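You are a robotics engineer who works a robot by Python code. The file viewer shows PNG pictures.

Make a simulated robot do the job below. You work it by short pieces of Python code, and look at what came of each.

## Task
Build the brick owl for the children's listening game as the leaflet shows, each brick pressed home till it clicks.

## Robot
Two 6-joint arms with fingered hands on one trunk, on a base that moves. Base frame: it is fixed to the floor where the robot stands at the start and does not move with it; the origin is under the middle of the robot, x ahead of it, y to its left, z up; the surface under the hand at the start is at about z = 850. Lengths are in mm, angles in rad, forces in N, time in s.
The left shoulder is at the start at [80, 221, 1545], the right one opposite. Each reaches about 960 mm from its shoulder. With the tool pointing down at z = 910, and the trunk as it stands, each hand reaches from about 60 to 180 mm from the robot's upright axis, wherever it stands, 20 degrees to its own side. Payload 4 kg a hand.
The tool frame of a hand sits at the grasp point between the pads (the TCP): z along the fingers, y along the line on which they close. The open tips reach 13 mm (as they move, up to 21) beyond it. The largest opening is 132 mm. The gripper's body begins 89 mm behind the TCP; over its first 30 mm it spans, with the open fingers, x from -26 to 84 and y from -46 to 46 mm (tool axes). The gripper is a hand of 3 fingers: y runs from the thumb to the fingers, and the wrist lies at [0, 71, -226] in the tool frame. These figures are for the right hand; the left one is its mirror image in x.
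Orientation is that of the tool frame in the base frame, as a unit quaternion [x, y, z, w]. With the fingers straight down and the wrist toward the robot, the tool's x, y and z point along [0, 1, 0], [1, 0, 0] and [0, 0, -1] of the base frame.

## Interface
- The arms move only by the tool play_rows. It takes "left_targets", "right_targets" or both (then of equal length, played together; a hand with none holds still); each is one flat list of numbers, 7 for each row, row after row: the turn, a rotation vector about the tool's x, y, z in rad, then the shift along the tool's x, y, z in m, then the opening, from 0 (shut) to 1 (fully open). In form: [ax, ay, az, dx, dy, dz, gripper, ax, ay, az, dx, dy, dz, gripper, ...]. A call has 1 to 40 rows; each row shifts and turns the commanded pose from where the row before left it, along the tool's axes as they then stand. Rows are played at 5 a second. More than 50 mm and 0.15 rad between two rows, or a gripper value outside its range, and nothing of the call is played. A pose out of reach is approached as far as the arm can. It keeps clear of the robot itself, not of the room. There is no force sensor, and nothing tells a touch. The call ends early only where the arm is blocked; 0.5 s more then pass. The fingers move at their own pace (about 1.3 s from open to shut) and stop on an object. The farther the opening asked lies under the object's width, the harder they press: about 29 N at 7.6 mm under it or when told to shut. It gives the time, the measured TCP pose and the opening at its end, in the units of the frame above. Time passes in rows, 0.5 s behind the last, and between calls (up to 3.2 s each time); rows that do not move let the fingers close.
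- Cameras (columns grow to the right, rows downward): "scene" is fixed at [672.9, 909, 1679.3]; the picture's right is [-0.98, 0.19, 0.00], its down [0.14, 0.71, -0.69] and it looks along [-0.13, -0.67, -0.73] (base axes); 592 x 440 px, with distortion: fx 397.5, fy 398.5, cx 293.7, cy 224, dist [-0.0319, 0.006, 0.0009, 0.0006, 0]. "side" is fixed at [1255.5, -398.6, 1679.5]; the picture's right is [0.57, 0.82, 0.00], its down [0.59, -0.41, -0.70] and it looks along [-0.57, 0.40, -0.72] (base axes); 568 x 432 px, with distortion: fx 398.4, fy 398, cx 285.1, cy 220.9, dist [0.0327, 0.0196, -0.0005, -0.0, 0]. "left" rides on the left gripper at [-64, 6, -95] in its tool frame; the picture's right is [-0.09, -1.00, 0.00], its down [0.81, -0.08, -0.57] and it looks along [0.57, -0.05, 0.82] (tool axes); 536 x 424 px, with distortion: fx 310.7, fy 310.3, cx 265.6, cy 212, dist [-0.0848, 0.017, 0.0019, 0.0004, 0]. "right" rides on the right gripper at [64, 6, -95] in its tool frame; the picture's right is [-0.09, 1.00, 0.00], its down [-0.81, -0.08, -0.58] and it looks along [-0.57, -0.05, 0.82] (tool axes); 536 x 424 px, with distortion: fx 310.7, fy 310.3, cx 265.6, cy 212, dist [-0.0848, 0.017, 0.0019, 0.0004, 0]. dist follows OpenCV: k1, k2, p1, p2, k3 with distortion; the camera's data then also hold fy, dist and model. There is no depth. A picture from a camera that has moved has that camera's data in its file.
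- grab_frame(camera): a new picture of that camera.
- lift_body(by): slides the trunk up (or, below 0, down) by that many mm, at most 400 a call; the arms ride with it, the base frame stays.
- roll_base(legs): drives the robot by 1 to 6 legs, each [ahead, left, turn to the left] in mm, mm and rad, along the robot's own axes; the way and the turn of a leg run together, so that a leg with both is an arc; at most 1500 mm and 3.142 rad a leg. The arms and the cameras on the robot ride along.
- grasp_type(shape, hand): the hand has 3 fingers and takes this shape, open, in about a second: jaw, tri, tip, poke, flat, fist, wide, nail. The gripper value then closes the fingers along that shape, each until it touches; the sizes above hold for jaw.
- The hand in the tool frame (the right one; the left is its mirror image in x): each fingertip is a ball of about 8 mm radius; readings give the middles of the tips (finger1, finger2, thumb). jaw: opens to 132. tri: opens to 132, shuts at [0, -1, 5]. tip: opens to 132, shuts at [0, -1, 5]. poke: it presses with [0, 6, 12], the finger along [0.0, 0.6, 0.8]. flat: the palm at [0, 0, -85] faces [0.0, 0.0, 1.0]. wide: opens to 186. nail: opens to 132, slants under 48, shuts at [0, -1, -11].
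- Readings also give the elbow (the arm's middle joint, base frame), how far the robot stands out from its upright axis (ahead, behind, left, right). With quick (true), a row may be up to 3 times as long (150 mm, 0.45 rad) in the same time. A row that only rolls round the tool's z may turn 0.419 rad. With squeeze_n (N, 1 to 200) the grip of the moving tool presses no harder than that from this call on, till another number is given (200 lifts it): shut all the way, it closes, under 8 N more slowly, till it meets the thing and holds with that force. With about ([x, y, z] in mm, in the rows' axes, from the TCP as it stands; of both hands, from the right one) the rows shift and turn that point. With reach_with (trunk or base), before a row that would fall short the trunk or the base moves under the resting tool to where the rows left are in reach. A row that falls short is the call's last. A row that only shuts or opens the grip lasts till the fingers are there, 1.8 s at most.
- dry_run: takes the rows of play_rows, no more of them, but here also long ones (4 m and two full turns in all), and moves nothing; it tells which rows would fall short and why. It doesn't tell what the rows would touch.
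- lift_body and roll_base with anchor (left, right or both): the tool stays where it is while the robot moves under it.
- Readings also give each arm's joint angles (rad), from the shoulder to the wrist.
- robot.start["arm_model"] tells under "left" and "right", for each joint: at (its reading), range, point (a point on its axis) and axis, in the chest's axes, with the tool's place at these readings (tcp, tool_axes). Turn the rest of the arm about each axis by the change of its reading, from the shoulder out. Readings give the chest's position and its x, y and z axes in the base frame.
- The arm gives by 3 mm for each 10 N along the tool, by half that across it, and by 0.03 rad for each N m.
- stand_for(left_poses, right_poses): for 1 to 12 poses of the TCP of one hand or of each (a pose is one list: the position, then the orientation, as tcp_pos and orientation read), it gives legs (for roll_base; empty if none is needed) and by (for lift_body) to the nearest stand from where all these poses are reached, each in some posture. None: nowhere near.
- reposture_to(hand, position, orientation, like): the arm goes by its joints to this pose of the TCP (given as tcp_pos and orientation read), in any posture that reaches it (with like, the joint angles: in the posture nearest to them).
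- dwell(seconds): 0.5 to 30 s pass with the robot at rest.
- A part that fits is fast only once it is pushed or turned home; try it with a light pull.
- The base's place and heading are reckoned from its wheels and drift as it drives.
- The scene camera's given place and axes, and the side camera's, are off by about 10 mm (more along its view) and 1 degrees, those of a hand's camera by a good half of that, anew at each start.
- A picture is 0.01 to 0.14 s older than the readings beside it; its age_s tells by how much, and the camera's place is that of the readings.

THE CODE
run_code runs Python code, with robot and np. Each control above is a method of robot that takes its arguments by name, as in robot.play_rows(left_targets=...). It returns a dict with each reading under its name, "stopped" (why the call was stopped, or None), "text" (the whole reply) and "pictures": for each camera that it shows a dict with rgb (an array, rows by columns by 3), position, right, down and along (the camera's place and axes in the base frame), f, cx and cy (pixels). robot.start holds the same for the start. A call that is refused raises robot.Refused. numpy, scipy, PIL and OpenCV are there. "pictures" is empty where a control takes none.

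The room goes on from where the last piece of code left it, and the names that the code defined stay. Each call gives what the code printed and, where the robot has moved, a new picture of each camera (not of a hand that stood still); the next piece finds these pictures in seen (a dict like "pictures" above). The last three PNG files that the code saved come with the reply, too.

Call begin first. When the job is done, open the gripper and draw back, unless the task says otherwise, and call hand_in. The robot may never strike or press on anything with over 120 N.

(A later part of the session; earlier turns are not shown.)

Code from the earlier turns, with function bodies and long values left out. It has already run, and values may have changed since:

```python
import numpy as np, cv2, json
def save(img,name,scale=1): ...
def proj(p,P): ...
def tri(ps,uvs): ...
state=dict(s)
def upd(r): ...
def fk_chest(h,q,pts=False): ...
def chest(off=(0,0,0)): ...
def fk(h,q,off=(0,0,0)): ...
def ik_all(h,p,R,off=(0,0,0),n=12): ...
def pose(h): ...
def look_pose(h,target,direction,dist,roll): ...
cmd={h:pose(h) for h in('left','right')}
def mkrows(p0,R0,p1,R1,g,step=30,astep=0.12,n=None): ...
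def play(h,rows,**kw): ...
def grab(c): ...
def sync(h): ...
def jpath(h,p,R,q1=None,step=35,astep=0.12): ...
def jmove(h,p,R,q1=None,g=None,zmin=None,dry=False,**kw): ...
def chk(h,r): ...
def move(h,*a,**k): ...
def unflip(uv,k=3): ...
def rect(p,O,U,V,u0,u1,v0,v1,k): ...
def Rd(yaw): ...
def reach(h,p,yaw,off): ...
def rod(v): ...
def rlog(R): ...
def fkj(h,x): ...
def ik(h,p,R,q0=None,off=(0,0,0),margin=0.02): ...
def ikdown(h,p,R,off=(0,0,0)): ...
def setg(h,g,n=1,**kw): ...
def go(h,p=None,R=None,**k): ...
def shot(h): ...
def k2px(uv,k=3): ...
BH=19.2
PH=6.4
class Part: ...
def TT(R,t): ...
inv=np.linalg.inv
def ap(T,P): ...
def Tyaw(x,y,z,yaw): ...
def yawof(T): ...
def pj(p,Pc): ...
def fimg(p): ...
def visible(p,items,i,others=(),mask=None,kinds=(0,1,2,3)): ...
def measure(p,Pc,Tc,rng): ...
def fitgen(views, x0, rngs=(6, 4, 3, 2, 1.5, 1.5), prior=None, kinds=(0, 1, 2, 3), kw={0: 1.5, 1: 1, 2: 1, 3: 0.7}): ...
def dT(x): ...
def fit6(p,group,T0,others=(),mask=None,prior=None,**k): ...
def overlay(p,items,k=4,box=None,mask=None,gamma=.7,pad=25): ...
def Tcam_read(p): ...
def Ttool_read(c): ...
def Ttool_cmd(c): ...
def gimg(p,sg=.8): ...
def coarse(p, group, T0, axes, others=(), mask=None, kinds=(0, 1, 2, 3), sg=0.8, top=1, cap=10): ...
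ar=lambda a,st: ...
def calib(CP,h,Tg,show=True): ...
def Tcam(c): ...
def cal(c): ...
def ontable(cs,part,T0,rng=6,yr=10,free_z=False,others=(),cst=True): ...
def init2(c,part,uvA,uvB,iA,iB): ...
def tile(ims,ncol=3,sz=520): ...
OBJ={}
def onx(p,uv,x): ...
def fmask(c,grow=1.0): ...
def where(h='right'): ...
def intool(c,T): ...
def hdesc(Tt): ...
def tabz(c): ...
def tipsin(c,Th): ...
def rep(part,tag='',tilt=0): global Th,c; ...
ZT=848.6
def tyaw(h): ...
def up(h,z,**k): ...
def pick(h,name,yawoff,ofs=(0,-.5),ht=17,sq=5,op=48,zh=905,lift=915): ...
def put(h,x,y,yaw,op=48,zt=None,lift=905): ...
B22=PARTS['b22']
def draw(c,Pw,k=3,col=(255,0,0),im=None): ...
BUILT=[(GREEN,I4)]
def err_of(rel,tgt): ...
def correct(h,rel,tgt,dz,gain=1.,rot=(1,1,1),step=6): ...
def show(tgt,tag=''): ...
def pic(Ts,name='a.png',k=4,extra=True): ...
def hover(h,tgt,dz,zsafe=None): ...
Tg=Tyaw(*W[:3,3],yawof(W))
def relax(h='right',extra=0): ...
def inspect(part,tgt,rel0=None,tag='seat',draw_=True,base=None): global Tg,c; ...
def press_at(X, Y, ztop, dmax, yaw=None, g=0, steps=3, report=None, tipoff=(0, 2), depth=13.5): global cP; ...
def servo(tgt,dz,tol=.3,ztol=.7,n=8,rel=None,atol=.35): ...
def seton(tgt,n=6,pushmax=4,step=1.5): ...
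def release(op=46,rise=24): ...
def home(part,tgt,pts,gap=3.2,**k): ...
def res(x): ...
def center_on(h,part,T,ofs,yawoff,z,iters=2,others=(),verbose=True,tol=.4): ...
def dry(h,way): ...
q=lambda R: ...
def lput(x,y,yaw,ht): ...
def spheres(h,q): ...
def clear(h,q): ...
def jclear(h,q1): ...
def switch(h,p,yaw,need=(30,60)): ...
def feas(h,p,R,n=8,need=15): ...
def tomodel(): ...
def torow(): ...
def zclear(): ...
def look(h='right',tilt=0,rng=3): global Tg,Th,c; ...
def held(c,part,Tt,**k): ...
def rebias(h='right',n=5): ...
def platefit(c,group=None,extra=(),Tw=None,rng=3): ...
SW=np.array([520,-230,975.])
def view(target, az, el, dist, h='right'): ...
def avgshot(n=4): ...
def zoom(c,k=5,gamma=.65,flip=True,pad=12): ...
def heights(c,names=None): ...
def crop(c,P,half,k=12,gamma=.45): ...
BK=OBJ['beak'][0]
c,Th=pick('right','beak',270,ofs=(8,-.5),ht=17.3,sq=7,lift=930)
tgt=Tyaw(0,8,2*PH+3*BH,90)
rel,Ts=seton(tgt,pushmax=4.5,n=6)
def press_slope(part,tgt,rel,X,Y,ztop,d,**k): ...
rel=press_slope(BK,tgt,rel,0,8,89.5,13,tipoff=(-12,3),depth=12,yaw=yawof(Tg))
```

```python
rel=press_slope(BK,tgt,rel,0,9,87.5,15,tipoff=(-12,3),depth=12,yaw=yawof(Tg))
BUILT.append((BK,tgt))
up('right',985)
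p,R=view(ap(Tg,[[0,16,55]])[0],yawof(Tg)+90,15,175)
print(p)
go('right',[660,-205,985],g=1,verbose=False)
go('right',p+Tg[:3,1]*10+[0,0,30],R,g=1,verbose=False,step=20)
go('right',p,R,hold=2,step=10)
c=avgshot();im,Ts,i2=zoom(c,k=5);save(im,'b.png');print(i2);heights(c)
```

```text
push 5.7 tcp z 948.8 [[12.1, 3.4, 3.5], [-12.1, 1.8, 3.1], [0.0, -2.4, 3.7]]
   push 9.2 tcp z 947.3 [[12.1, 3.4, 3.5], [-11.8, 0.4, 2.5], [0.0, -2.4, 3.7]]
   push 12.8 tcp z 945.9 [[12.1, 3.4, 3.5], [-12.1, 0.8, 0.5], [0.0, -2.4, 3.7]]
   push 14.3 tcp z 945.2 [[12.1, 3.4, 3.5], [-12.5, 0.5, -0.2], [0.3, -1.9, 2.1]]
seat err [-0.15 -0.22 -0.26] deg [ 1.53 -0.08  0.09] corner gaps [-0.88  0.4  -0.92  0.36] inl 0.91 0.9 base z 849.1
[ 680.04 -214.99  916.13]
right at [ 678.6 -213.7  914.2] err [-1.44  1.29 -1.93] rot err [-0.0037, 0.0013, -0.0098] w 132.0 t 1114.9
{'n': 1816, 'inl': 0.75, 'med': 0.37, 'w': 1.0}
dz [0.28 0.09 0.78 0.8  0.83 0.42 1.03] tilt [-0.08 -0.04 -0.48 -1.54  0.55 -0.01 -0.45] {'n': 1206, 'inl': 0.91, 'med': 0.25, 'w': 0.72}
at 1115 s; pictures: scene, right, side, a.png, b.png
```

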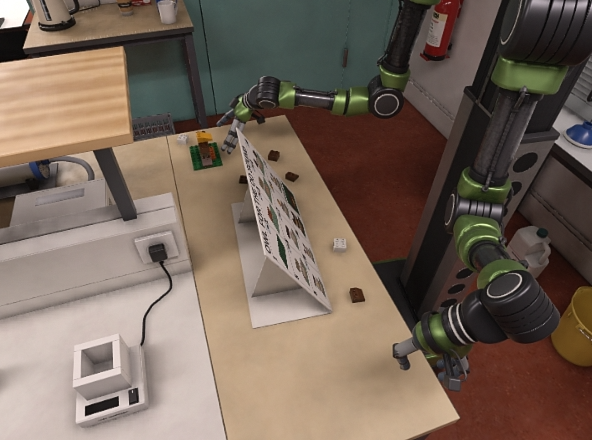

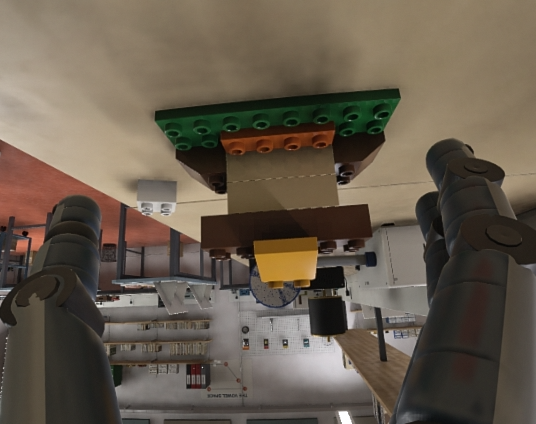

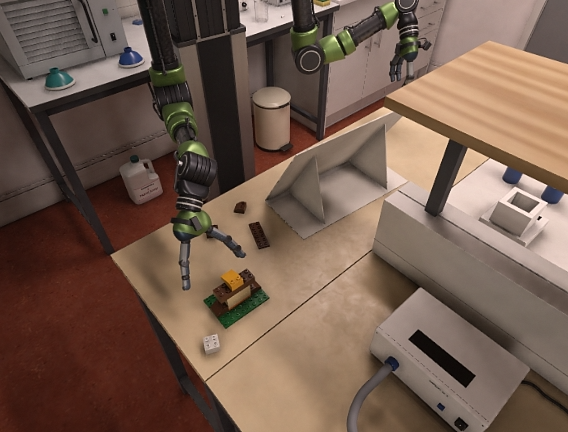

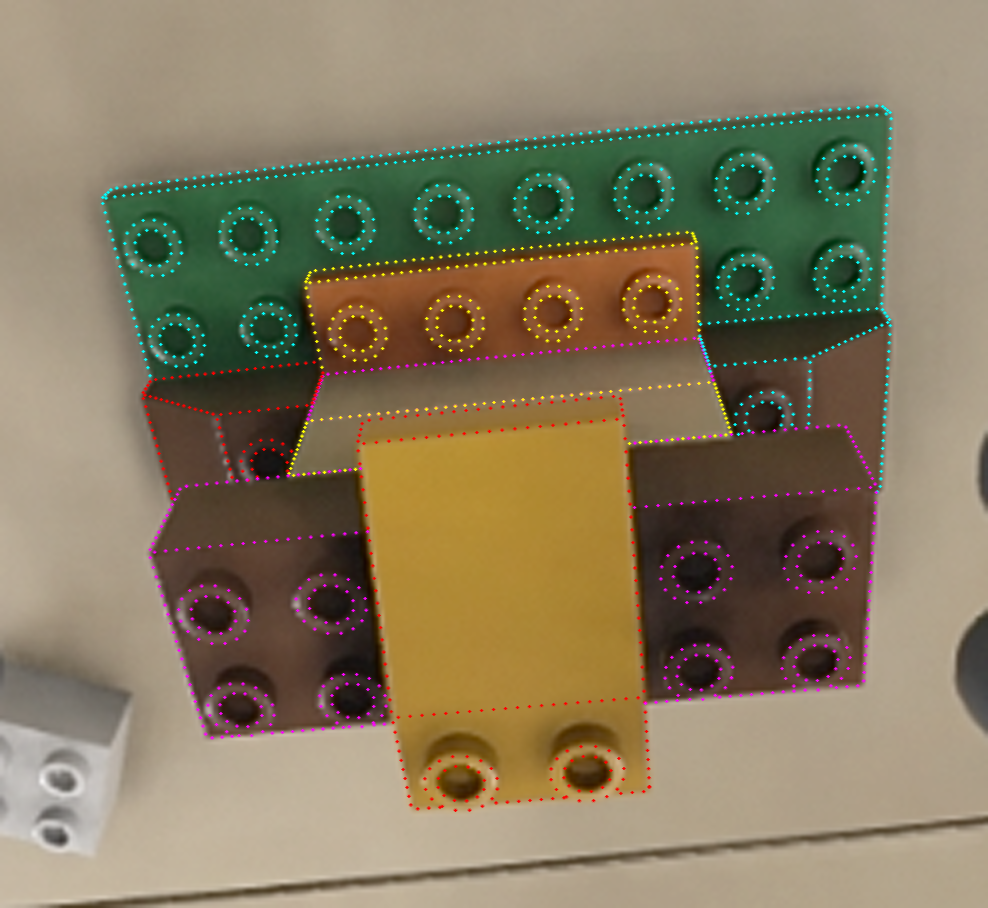

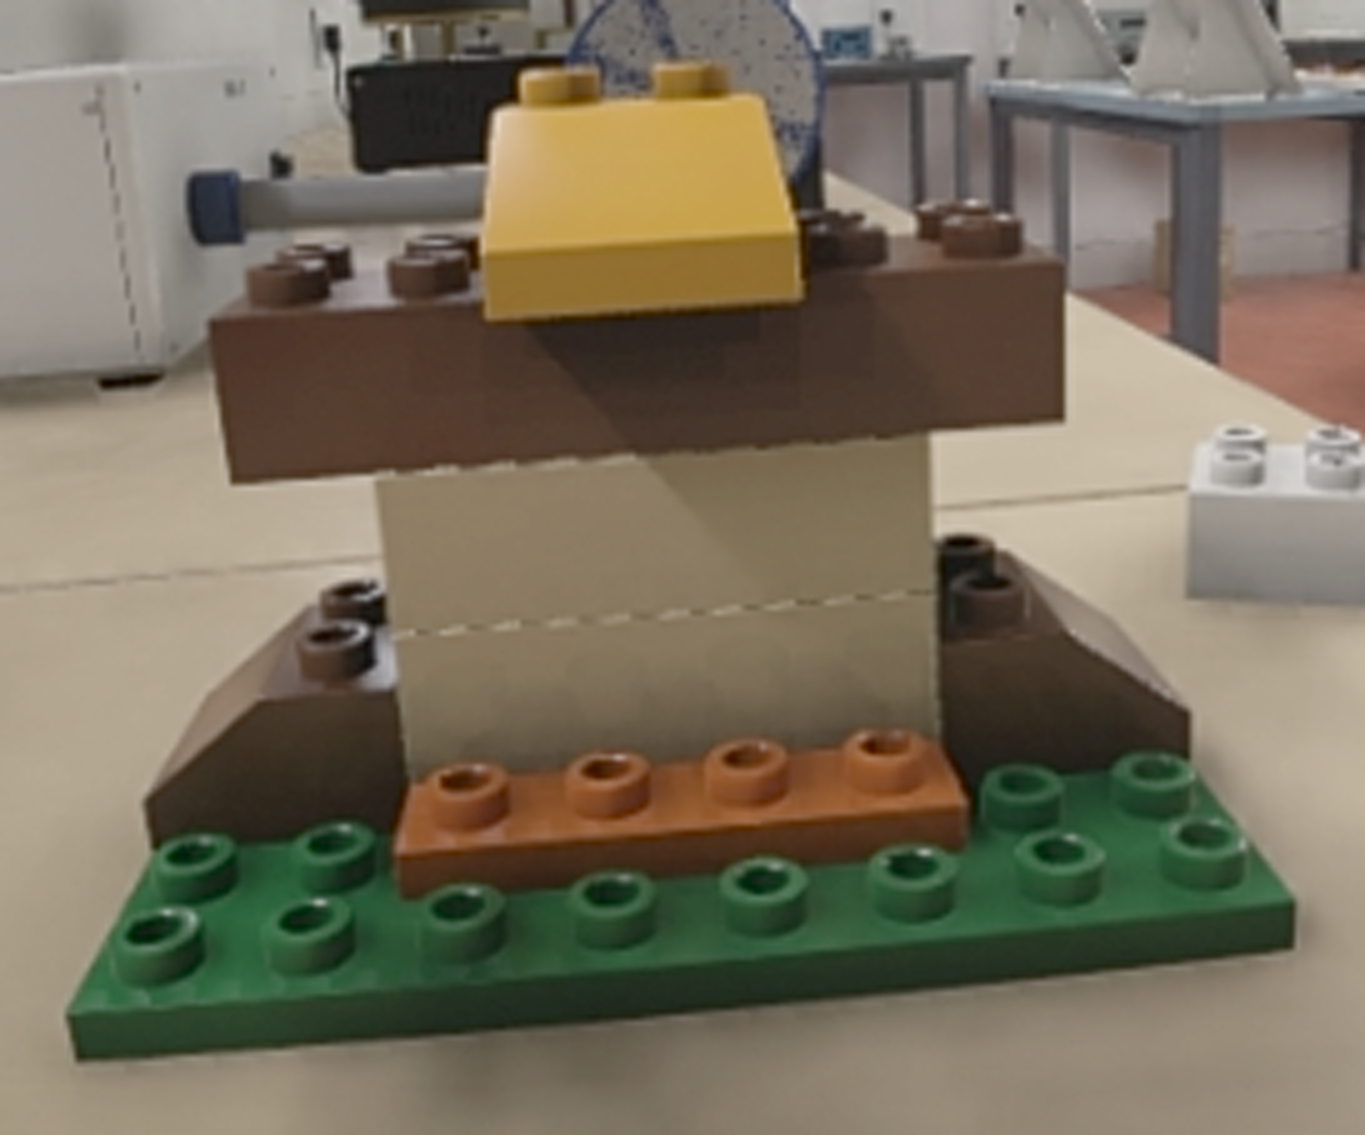

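```python
print(Tg[:3,3],yawof(Tg))
go('right',p+Tg[:3,1]*30+[0,0,45],R,verbose=False,step=15)
go('right',SW,Rd(110),verbose=False,step=25)
switch('right',SW,205)
rebias()
p,R=view(ap(Tg,[[-16,4,70]])[0],yawof(Tg)+180,12,185);print(p)
pa=p-Tg[:3,0]*15+[0,0,45]
go('right',[640,-270,985],Rd(195),verbose=False,step=25)
go('right',pa,R,verbose=False,step=20)
go('right',p,R,hold=2,step=10)
c=avgshot();im,Ts,i2=zoom(c,k=6);save(im,'b.png');print(i2);heights(c)
```

```text
[ 749.67 -198.68  848.6 ] 95.48936932729079
switch [ 0.58 -0.02  0.    2.02  0.58 -1.59  2.26] clear [162.11  98.07]
right at [ 519.6 -229.5  972.9] err [-0.4  0.5 -2.1] rot err [-0.0083, -0.0018, -0.006] t 1127.7
bias [-0.98  2.48 -1.64]
[ 762.98 -279.    930.32]
no ik 0.875 [ 0.61  0.99  0.    0.28  0.98 -1.21  2.32]
Traceback (most recent call last):
  File "code110", line 9, in <module>
    go('right',pa,R,verbose=False,step=20)
    ~~^^^^^^^^^^^^^^^^^^^^^^^^^^^^^^^^^^^^
  File "code16", line 12, in go
    assert feas(h,p,R),'straight path infeasible'
           ~~~~^^^^^^^
AssertionError: straight path infeasible
at 1132 s; pictures: scene, right, side
```

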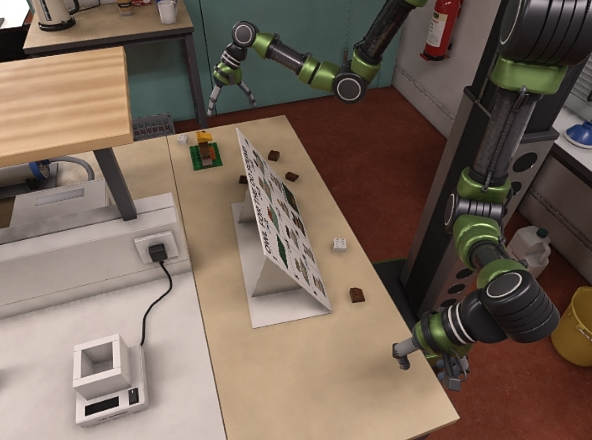

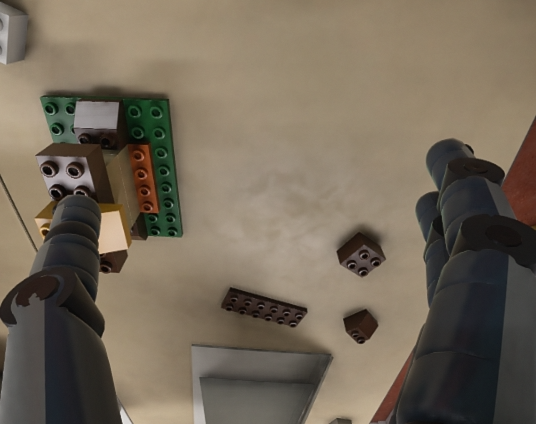

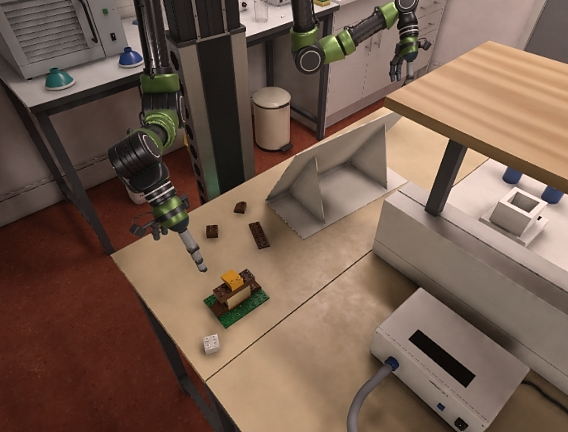

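```python
print({k:v for k,v in state.items() if k not in('pictures','text')})
def tryp(p,R,dzs=(0,-60,-120)):
    for dz in dzs:
        q,e=ik('right',np.array(p,float)-[0,0,dz],R,np.array(state['right_joint angles']),margin=.015)
        print('  trunk',dz,'e %.1f'%e,q)
print('view');tryp(p,R);tryp(pa,R)
for yw in(162,252,185):
    print('whR',yw);tryp([823.5,-299,866],Rd(yw));tryp([823.5,-299,930],Rd(yw))
print('ears');tryp([752,-230,985],Rd(185));tryp([752,-230,1005],Rd(185))
```

```text
{'stopped': None, 'time_s': 1132.4, 'left_tcp_pos': [378.9, 684.1, 1000.5], 'left_orientation': [-0.574, 0.819, -0.002, -0.003], 'left_gripper_width': 47.5, 'left_shape': 'jaw', 'left_fingertips': [[-12.6, 31.6, 5.1], [11.0, 32.3, 4.2], [-1.1, -32.9, 4.3]], 'left_joint angles': [1.133, 0.028, 0.0, 2.061, 0.75, -1.911, 1.986], 'left_elbow': [175.5, 421.7, 1090.0], 'right_tcp_pos': [638.9, -269.5, 984.2], 'right_orientation': [0.791, -0.612, 0.001, 0.003], 'right_gripper_width': 132.0, 'right_shape': 'jaw', 'right_fingertips': [[11.7, 74.2, 5.6], [-11.5, 73.3, 4.7], [0.0, -75.8, 5.1]], 'right_joint angles': [0.497, 0.272, 0.0, 1.691, 0.454, -1.426, 2.45], 'right_elbow': [277.6, -128.9, 1115.3], 'trunk travel left (down, up)': [-717.0, 123.0], 'robot x, y, heading': [76.6, 158.9, 0.002], 'stands out': [649.0, 290.0, 615.0, 517.0], 'chest position': [80.3, 157.0, 1466.0], 'chest axes': [[1.0, 0.0009, -0.0018], [-0.0009, 1.0, -0.0001], [0.0018, 0.0001, 1.0]], 'arm_model': {'left': {'at': [0.0, -0.37106, 0.0, 2.16526, 0.0, -1.9909, -0.00017], 'range': [[-1.8675, 1.8675], [-1.15192, 2.16421], [0.0, 0.0], [0.03491, 2.56563], [-2.86234, 2.86234], [-2.00713, 2.00713], [-3.00197, 3.00197]], 'point': [[76.2, 220.5, 104.0], [76.4, 220.6, 0.4], [35.8, 220.6, -104.6], [-23.4, 220.6, -363.1], [91.8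, 220.6, -375.6], [318.5, 220.6, -323.5], [304.9, 220.6, -392.2]], 'axis': [[-0.0023, -0.0002, 1.0], [0.0001, -1.0, -0.0002], [0.0, 0.0, 0.0], [0.0001, -1.0, -0.0002], [-0.9746, 0.0, -0.2239], [0.0001, -1.0, -0.0002], [0.1932, -0.0002, 0.9812]], 'slides': [False, False, False, False, False, False, False], 'tcp': [365.4, 220.7, -555.2], 'tool_axes': [[0.0001, 1.0, 0.0002], [0.8758, -0.0002, 0.4827], [0.4827, 0.0001, -0.8758]]}, 'right': {'at': [-0.09041, 0.87668, 0.0, 0.44628, 0.06423, -2.01725, 0.09721], 'range': [[-1.8675, 1.8675], [-1.15192, 2.16421], [0.0, 0.0], [0.03491, 2.56563], [-2.86234, 2.86234], [-2.00713, 2.00713], [-3.00197, 3.00197]], 'point': [[76.2, -221.1, 103.9], [76.4, -221.1, 0.3], [162.7, -213.3, -71.5], [388.1, -192.9, -209.7], [484.6, -184.1, -273.1], [709.3, -163.8, -329.7], [664.5, -163.8, -383.4]], 'axis': [[0.0023, 0.0002, -1.0], [0.0902, -0.9959, 0.0], [0.0, 0.0, 0.0], [0.0902, -0.9959, 0.0], [0.966, 0.0875, -0.2431], [0.0745, -0.9953, -0.0622], [-0.6403, 0.0001, -0.7682]], 'slides': [False, False, False, False, False, False, False], 'tcp': [639.4, -163.7, -555.5], 'tool_axes': [[0.0001, 1.0, 0.0], [1.0, -0.0001, 0.0033], [0.0033, 0.0, -1.0]]}}, 'left hand out of reach, approached as far as the arm can': "row 1 (row 1: the arm would meet the robot's body; short by 11.0 mm and 0.0 rad)", "left joints allow a turn about the tool's z of": [0.175, -1.047], 'taken': '', "right joints allow a turn about the tool's z of": [0.524, -1.047]}
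view
  trunk 0 e 35.6 [ 0.6   0.73  0.    0.69  0.96 -1.27  2.53]
  trunk -60 e 140.3 [ 0.6   1.03  0.    0.25  1.   -1.24  2.41]
  trunk -120 e 0.0 [ 0.6   0.96  0.    0.53  0.98 -1.36  2.58]
  trunk 0 e 25.9 [ 0.62  0.79  0.    0.69  0.95 -1.33  2.57]
  trunk -60 e 4.9 [ 0.62  1.2   0.    0.05  1.05 -1.21  2.31]
  trunk -120 e 0.0 [ 0.62  0.98  0.    0.62  0.97 -1.44  2.66]
whR 162
  trunk 0 e 120.6 [ 0.34  0.82  0.    0.46  0.02 -0.58  2.99]
  trunk -60 e 24.8 [ 0.34  0.84  0.    0.56  0.03 -0.71  2.99]
  trunk -120 e 26.5 [ 0.34  0.79  0.    0.84  0.02 -0.93  2.99]
  trunk 0 e 25.0 [ 0.34  0.84  0.    0.59  0.03 -0.73  2.99]
  trunk -60 e 26.6 [ 0.34  0.79  0.    0.85  0.02 -0.95  2.99]
  trunk -120 e 27.4 [ 0.34  0.8   0.    1.01  0.02 -1.11  2.99]
whR 252
  trunk 0 e 74.2 [ 0.44  0.74  0.    0.7   0.65 -1.47  1.38]
  trunk -60 e 67.0 [ 0.44  1.13  0.    0.05  0.67 -1.33  1.24]
  trunk -120 e 44.8 [ 0.44  1.2   0.    0.05  0.68 -1.4   1.28]
  trunk 0 e 65.4 [ 0.44  1.13  0.    0.05  0.67 -1.34  1.24]
  trunk -60 e 43.5 [ 0.44  1.21  0.    0.05  0.68 -1.4   1.28]
  trunk -120 e 19.0 [ 0.44  1.42  0.    0.05  0.68 -1.35  1.24]
whR 185
  trunk 0 e 24.6 [ 0.38  0.71  0.    0.69  0.35 -0.77  2.53]
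  trunk -60 e 0.0 [ 0.39  0.9   0.    0.45  0.44 -0.76  2.44]
  trunk -120 e 0.0 [ 0.39  0.82  0.    0.78  0.36 -0.99  2.57]
  trunk 0 e 0.0 [ 0.39  0.89  0.    0.49  0.43 -0.78  2.46]
  trunk -60 e 0.0 [ 0.39  0.82  0.    0.8   0.35 -1.    2.57]
  trunk -120 e 0.0 [ 0.39  0.82  0.    0.96  0.32 -1.16  2.64]
ears
  trunk 0 e 0.0 [ 0.32  0.5   0.    1.35  0.27 -1.2   2.72]
  trunk -60 e 0.0 [ 0.32  0.54  0.    1.46  0.26 -1.35  2.77]
  trunk -120 e 0.0 [ 0.32  0.6   0.    1.54  0.26 -1.48  2.8 ]
  trunk 0 e 0.0 [ 0.32  0.51  0.    1.39  0.27 -1.25  2.74]
  trunk -60 e 0.0 [ 0.32  0.56  0.    1.49  0.26 -1.39  2.78]
  trunk -120 e 0.0 [ 0.32  0.63  0.    1.56  0.26 -1.53  2.81]
at 1132 s; pictures: none, as the robot has not moved
```

```python
sync('left');print(cmd['left'])
for P in([380,760,1110],[400,780,1110],[350,800,1110],[330,850,1110]):
    for yw in (160,175):
        q,e=ik('left',np.array(P,float),Rd(yw),np.array(state['left_joint angles']),margin=.03);print(P,yw,round(e,1),q)
print(dry('left',[([380,780,1110],Rd(160))])[:600])
c_=shot('scene') if False else None
```

```text
(array([ 378.9,  684.1, 1000.5]), array([[-0.34, -0.94, -0.  ],
       [-0.94,  0.34, -0.01],
       [ 0.01,  0.  , -1.  ]]))
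[380, 760, 1110] 160 44.1 [ 1.2   0.35  0.    1.99  0.86 -1.98  2.14]
[380, 760, 1110] 175 6.2 [ 1.19  0.31  0.    2.05  0.74 -1.98  2.3 ]
[400, 780, 1110] 160 32.2 [ 1.18  0.4   0.    1.9   0.83 -1.98  2.12]
[400, 780, 1110] 175 0.0 [ 1.17  0.36  0.    1.96  0.72 -1.96  2.29]
[350, 800, 1110] 160 52.1 [ 1.3   0.41  0.    1.89  0.87 -1.98  2.05]
[350, 800, 1110] 175 12.7 [ 1.29  0.37  0.    1.95  0.78 -1.98  2.22]
[330, 850, 1110] 160 50.0 [ 1.36  0.51  0.    1.73  0.86 -1.98  1.95]
[330, 850, 1110] 175 9.8 [ 1.36  0.46  0.    1.8   0.78 -1.98  2.13]
left hand would fall short: row 2, 3 (row 2: joint 5 at its end (1 is at the shoulder); short by 35.0 mm and 0.0 rad; the last pose is in reach with the trunk moved by 100.0 mm; with reach_with the robot looks for a place from which the rows are in reach)
left fingertips at the last pose, as now bent (base frame): [[354.0, 800.0, 1106.0], [346.0, 777.0, 1106.0], [411.0, 767.0, 1107.0]]
at 1132 s; pictures: scene, side
```

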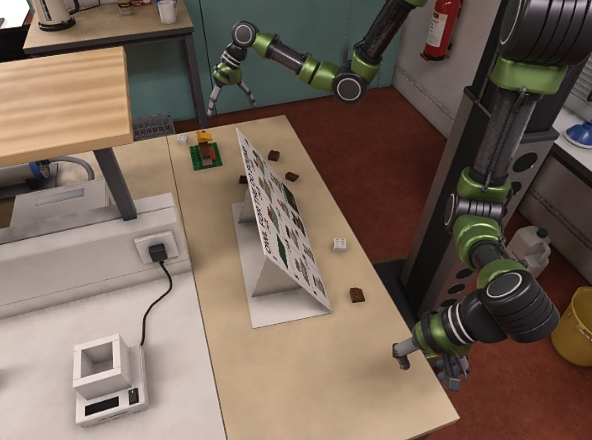

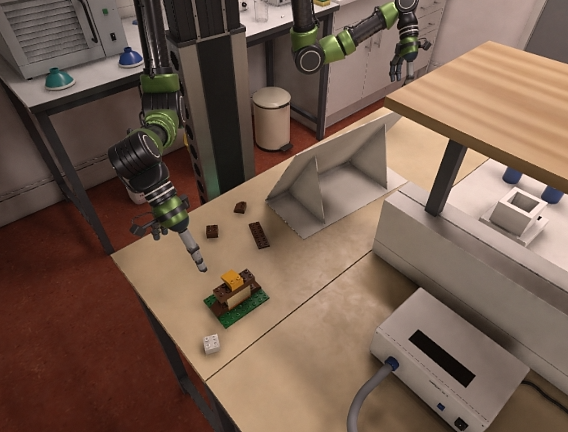

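```python
way=[([410,770,1020],Rd(185)),([415,785,1100],Rd(190))]
t=dry('left',way);print(t[:300])
assert 'fall short' not in t.split('\n')[0] or 'no row' in t
for P,R_ in way: go('left',P,R_,step=25)
go('right',[660,-270,1090],Rd(190),step=25)
r=robot.lift_body(by=-120);upd(r);sync('right');sync('left');print(r['stopped'],cmd['right'][0],cmd['left'][0],state['chest position'],state['right_elbow'],state['left_elbow'])
```

```text
every row is in reach
left fingertips at the last pose, as now bent (base frame): [[381.0, 789.0, 1096.0], [386.0, 766.0, 1096.0], [447.0, 789.0, 1097.0]]
left at [ 409.3  769.1 1022.7] err [-0.7 -0.9  2.7] rot err [0.0041, 0.0044, -0.001] w 47.5 t 1134.0
left at [ 416.3  783.6 1101.8] err [ 1.3 -1.4  1.8] rot err [0.0041, 0.0018, 0.0024] w 47.5 t 1135.4
right at [ 660.3 -270.  1091.7] err [0.3 0.  1.7] rot err [-0.0082, -0.0036, -0.006] w 132.0 t 1137.0
None [ 659.5 -271.6  972.9] [416.4 783.6 981.1] [80.4, 157.8, 1346.2] [324.1, -149.1, 1020.1] [225.4, 522.8, 1003.2]
at 1139 s; pictures: scene, right, left, side
```

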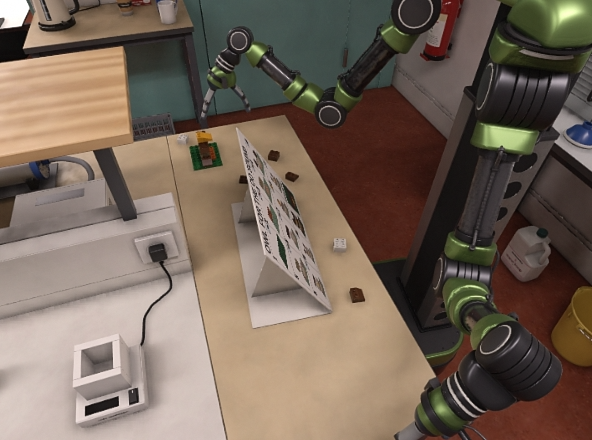

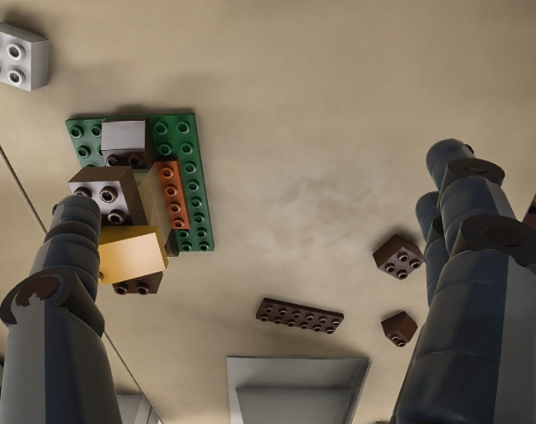

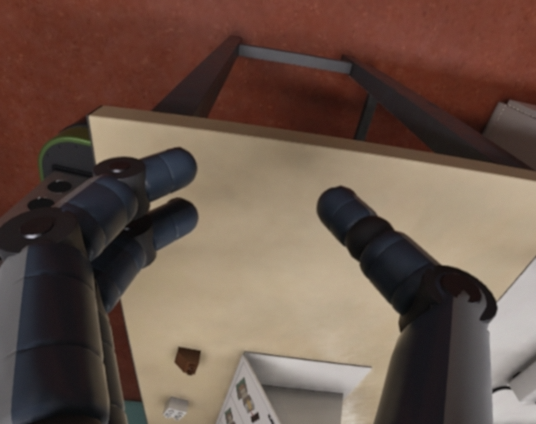

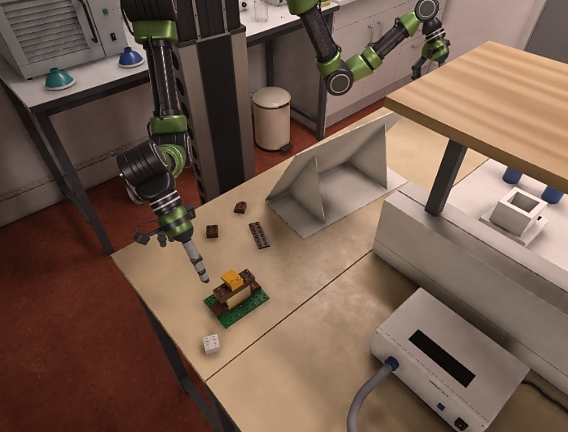

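```python
p,R=view(ap(Tg,[[-16,4,70]])[0],yawof(Tg)+180,10,180);print(p)
pa=p-Tg[:3,0]*15+[0,0,45]
go('right',[700,-300,985],Rd(190),verbose=False,step=25)
go('right',pa,R,verbose=False,step=20)
go('right',p,R,hold=2,step=10)
c=avgshot();im,Ts,i2=zoom(c,k=6);save(im,'b.png');print(i2);heights(c)
```

```text
[ 762.54 -274.47  927.17]
right at [ 764.3 -272.5  925. ] err [ 1.76  1.97 -2.17] rot err [0.0054, 0.0038, -0.0009] w 132.0 t 1144.1
{'n': 1853, 'inl': 0.78, 'med': 0.34, 'w': 0.97}
dz [ 0.43 10.6   0.64  0.    9.45 -0.36 -0.03] tilt [ 0.25 13.87 -0.51  0.   -6.65 -0.73  0.72] {'n': 1306, 'inl': 0.85, 'med': 0.26, 'w': 0.62}
at 1144 s; pictures: scene, right, side, b.png
```

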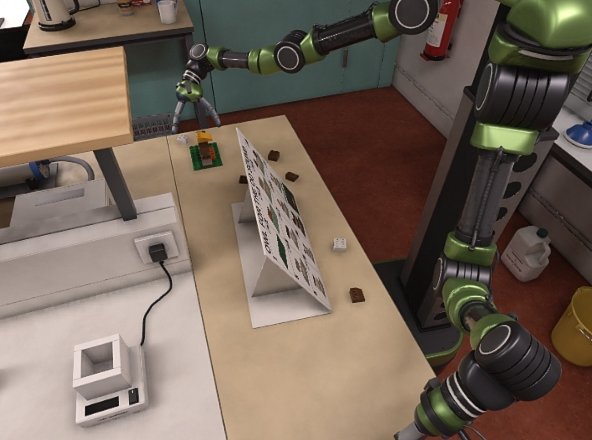

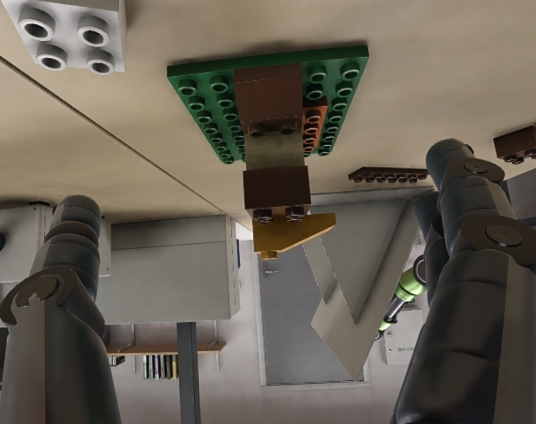

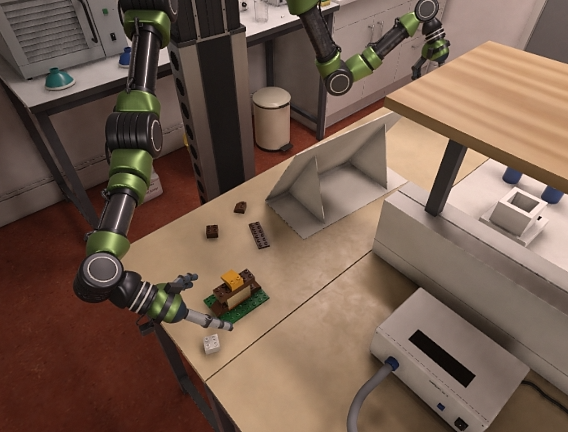

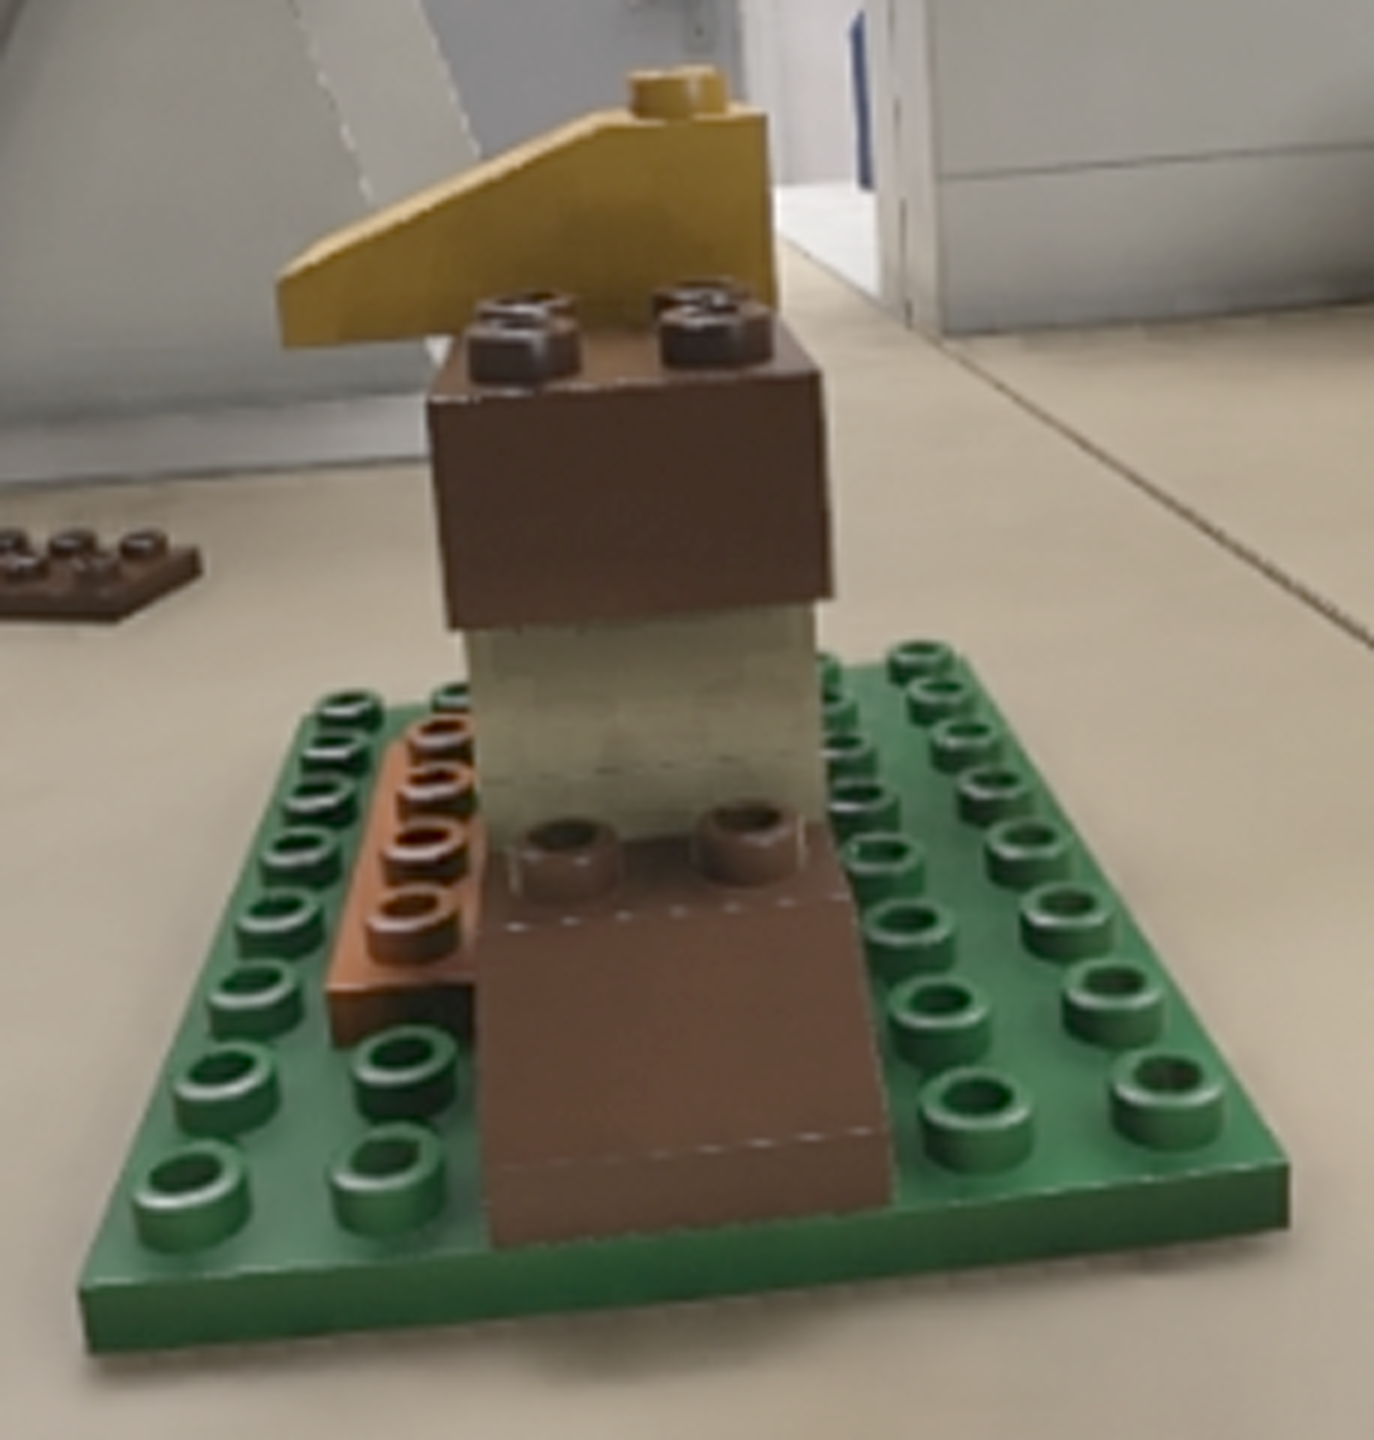

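```python
go('right',pa,R,verbose=False,step=15)
go('right',[770,-310,975],Rd(185),g=56/132,verbose=False,step=20)
T=OBJ['whR'][1];T[2,3]=ZT
for yw in(165,168,170,172,175):
    q,e=ik('right',np.array([T[0,3],T[1,3],866]),Rd(yw),np.array(state['right_joint angles']),margin=.015);q2,e2=ik('right',np.array([T[0,3],T[1,3],930]),Rd(yw),q,margin=.015);print(yw,round(e,1),q,round(e2,1),q2[6])
go('right',[T[0,3],T[1,3],960],Rd(175),verbose=False);up('right',910,hold=2)
c=shot('right');T,info=ontable([c],B22,T,free_z=True,rng=8,yr=6);print(T[:3,3],yawof(T),info);OBJ['whR'][1]=T
save(overlay(c,[(B22,inv(Tcam(c))@T)],k=5,mask=fmask(c)),'a.png');print(state['right_joint angles'])
```

```text
165 10.2 [ 0.35  0.79  0.    0.84  0.07 -0.93  2.99] 13.2 2.98697
168 0.0 [ 0.36  0.79  0.    0.83  0.12 -0.94  2.96] 0.0 2.9841427148826534
170 0.0 [ 0.36  0.8   0.    0.83  0.15 -0.94  2.91] 0.0 2.9423136293797745
172 0.0 [ 0.36  0.8   0.    0.82  0.18 -0.94  2.87] 0.0 2.900634180239775
175 0.0 [ 0.37  0.8   0.    0.82  0.22 -0.95  2.8 ] 0.0 2.8384543463866607
[ 822.78 -298.98  847.81] -18.176807597465565 {'n': 241, 'inl': 0.94, 'med': 0.19, 'w': 1.11}
[0.374, 0.791, 0.0, 0.962, 0.204, -1.086, 2.827]
at 1150 s; pictures: scene, right, side, a.png
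```

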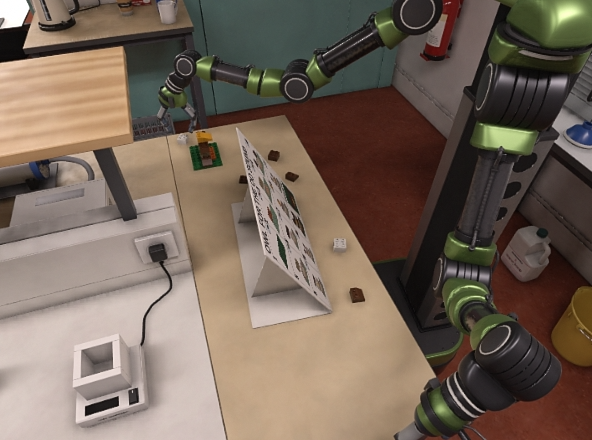

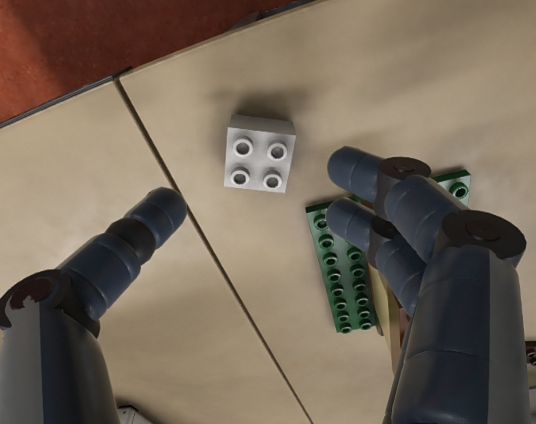

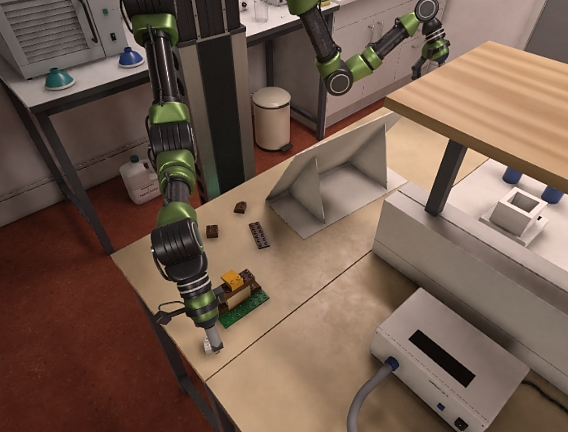

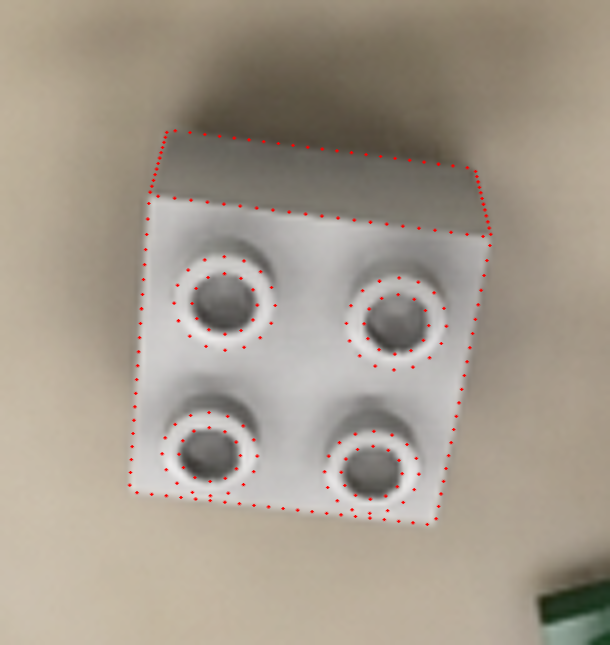

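```python
T=Tyaw(T[0,3],T[1,3],T[2,3],yawof(T)-90)
T,Tt,c=center_on('right',B22,T,(0,-.5),279.5,T[2,3]+36,iters=1)
T,Tt,c=center_on('right',B22,T,(0,-.5),279.5,T[2,3]+17,iters=2)
setg('right',0,n=4,squeeze_n=4)
print(state['right_gripper_width'],state['right_fingertips'])
# turn it a little further round on the table so the wrist has room
go('right',None,Rd(178),verbose=False,hold=1)
setg('right',50/132,n=2)
c=shot('right');T=Tyaw(T[0,3],T[1,3],T[2,3],178-270);T,info=ontable([c],B22,T,free_z=True,rng=5,yr=8);print(T[:3,3],yawof(T),info);OBJ['whR'][1]=T
save(overlay(c,[(B22,inv(Tcam(c))@T)],k=5,mask=fmask(c)),'a.png')
```

```text
z 906.3 in tool [-0.09  0.   58.53] dyaw -3.39 0.93 1.12
 z 881.7 in tool [ 2.38  0.64 33.59] dyaw -0.15 0.89 1.08
 z 881.7 in tool [ 2.38  0.64 33.59] dyaw -0.14 0.89 1.08
 z 864.0 in tool [-0.02 -1.12 15.83] dyaw -0.20 0.9 1.06
 z 865.6 in tool [-0.37 -0.31 16.37] dyaw -0.12 0.9 1.07
28.9 [[11.8, 23.0, 4.7], [-11.8, 20.6, 5.5], [0.6, -24.8, 4.5]]
[ 822.76 -299.11  849.27] -96.14355885494402 {'n': 233, 'inl': 0.91, 'med': 0.24, 'w': 1.06}
at 1157 s; pictures: scene, right, side, a.png
```

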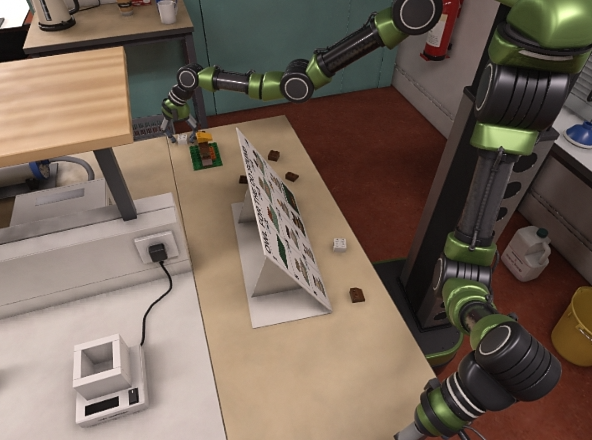

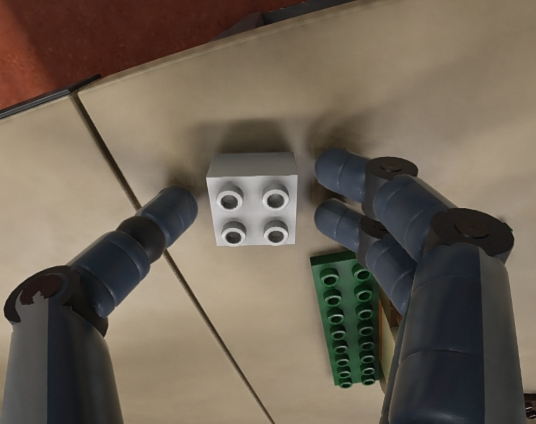

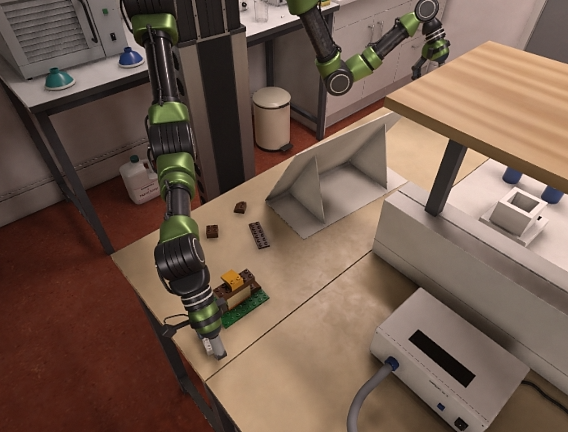

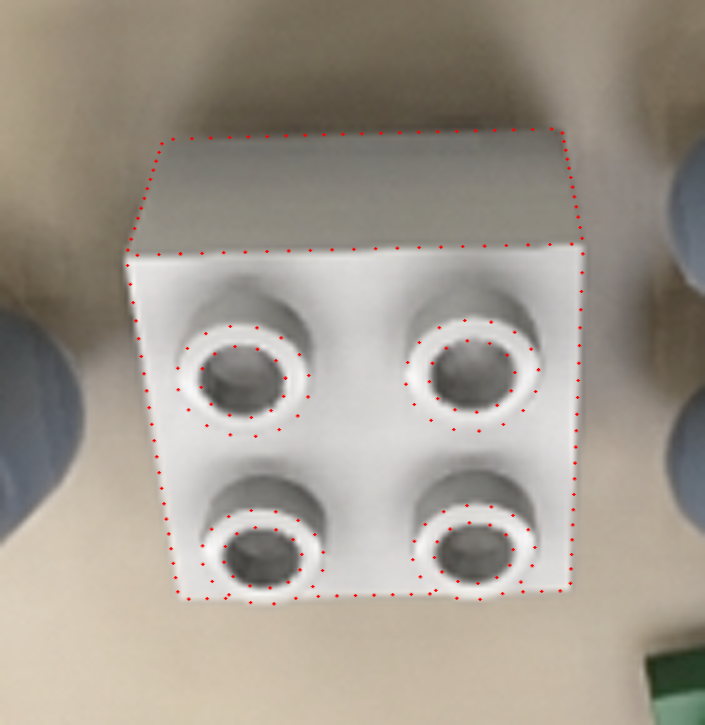

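```python
c,Th=pick('right','whR',270,ofs=(-2,-.5),ht=19.5,sq=6,zh=895,lift=975)
print(tipsin(c,Th))
tgt=Tyaw(-32,0,2*PH+3*BH,180)
hover('right',Tyaw(-36,0,2*PH+3*BH,180),30,zsafe=990)
rel,Ts=show(tgt);pic(Ts,k=3)
```

```text
before grip pos [-2.05 -1.46 19.41] tilt(x,y) [-0.14  0.11] yaw 0.05
held pos [-1.93  0.34 19.38] tilt(x,y) [-1.04  1.11] yaw -0.39 {'n': 198, 'inl': 0.93, 'med': 0.22, 'w': 1.02} w 28.0
lifted pos [-2.11  0.38 19.54] tilt(x,y) [-0.9   0.84] yaw -0.30 {'n': 198, 'inl': 0.91, 'med': 0.23, 'w': 1.04} w 28.1
[[ 14.82 -22.68  14.94]
 [-10.28 -22.55  15.03]
 [  2.96  21.88  14.78]]
 err [-4.02 -1.55 29.49] deg [-0.9  -0.05 -0.3 ] inl 0.93 0.92 n 1007 w 28.1 inhand [-1.9   0.44 18.93] push -0.9
at 1171 s; pictures: scene, right, side, a.png
```

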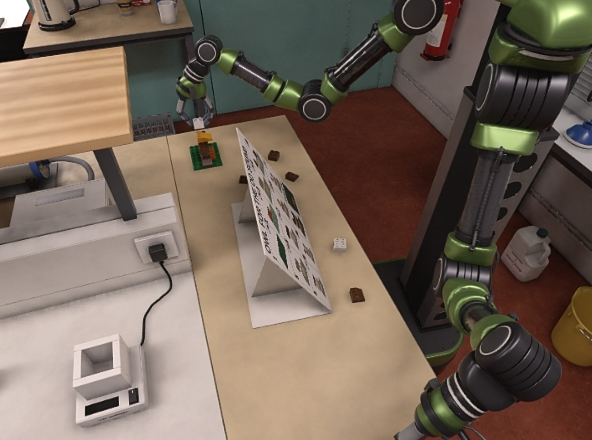

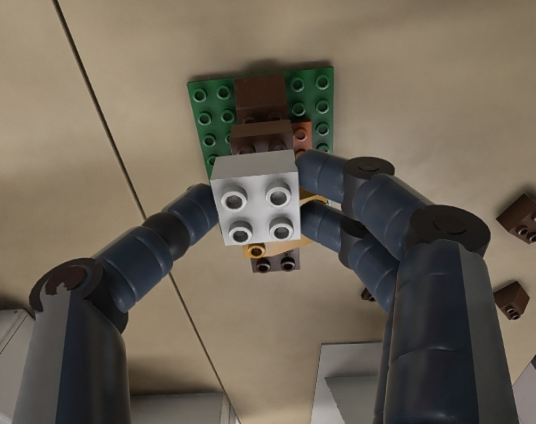

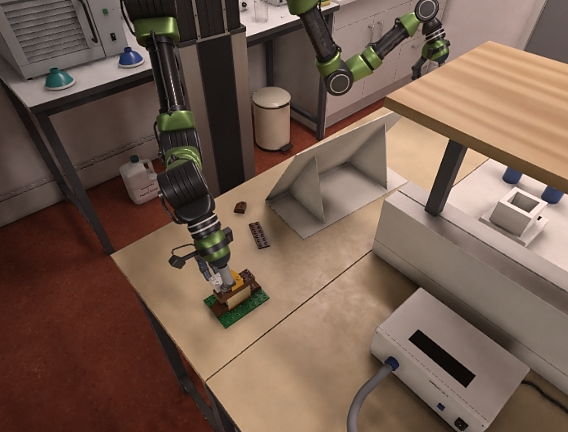

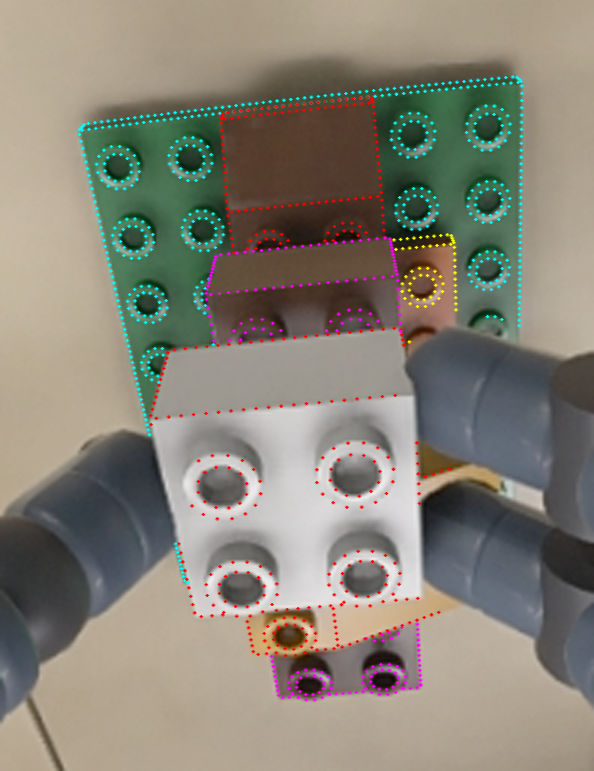

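```python
Z=2*PH+3*BH
correct('right',rel,Tyaw(-35,-.15,Z,180),21,rot=(.8,.7,1));rel,Ts=show(tgt)
correct('right',rel,Tyaw(-34.5,-.15,Z,180),11,rot=(.6,.5,1));rel,Ts=show(tgt)
correct('right',rel,Tyaw(-33.5,-.15,Z,180),7,rot=(0,0,1));rel,Ts=show(tgt)
aim=Tyaw(-32+.1,-.15,Z,180)
rel,Ts=servo(aim,6.4,rel=rel,tol=.35,n=6)
pic(Ts,k=4)
```

```text
err [-3.11 -0.21 21.15] deg [-0.44 -0.11  0.03] inl 0.93 0.93 n 1017 w 28.1 inhand [-1.83  0.38 18.89] push -0.4
 err [-2.75 -0.03 10.45] deg [-0.21 -0.24 -0.1 ] inl 0.92 0.88 n 1062 w 28.1 inhand [-1.93  0.24 18.99] push -0.8
 err [-1.14 -0.57  7.15] deg [-0.18 -0.24 -0.06] inl 0.9 0.88 n 1064 w 28.1 inhand [-1.92  0.27 18.95] push -1.7
servo err [-0.38 -0.72  5.35] deg [-0.27 -0.38 -0.03] inl 0.91 0.9 n 1064 w 28.1 inhand [-1.96  0.23 18.98] push -1.7
servo err [0.45 0.32 6.28] deg [ 0.04 -0.11 -0.06] inl 0.91 0.87 n 1062 w 28.1 inhand [-1.82  0.33 18.97] push -1.8
servo err [0.36 0.42 6.67] deg [ 0.03 -0.3   0.05] inl 0.93 0.89 n 1065 w 28.1 inhand [-1.91  0.32 18.96] push -1.4
servo err [0.19 0.42 6.73] deg [ 0.03 -0.27  0.02] inl 0.93 0.88 n 1064 w 28.1 inhand [-1.88  0.32 18.92] push -1.5
servo err [0.2  0.41 6.73] deg [-0.02 -0.31 -0.  ] inl 0.92 0.89 n 1064 w 28.1 inhand [-1.88  0.31 18.92] push -1.5
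servo err [-0.21 -0.31  6.17] deg [-0.09 -0.29 -0.02] inl 0.9 0.89 n 1066 w 28.1 inhand [-1.91  0.29 18.93] push -2.7
at 1176 s; pictures: scene, right, side, a.png
```

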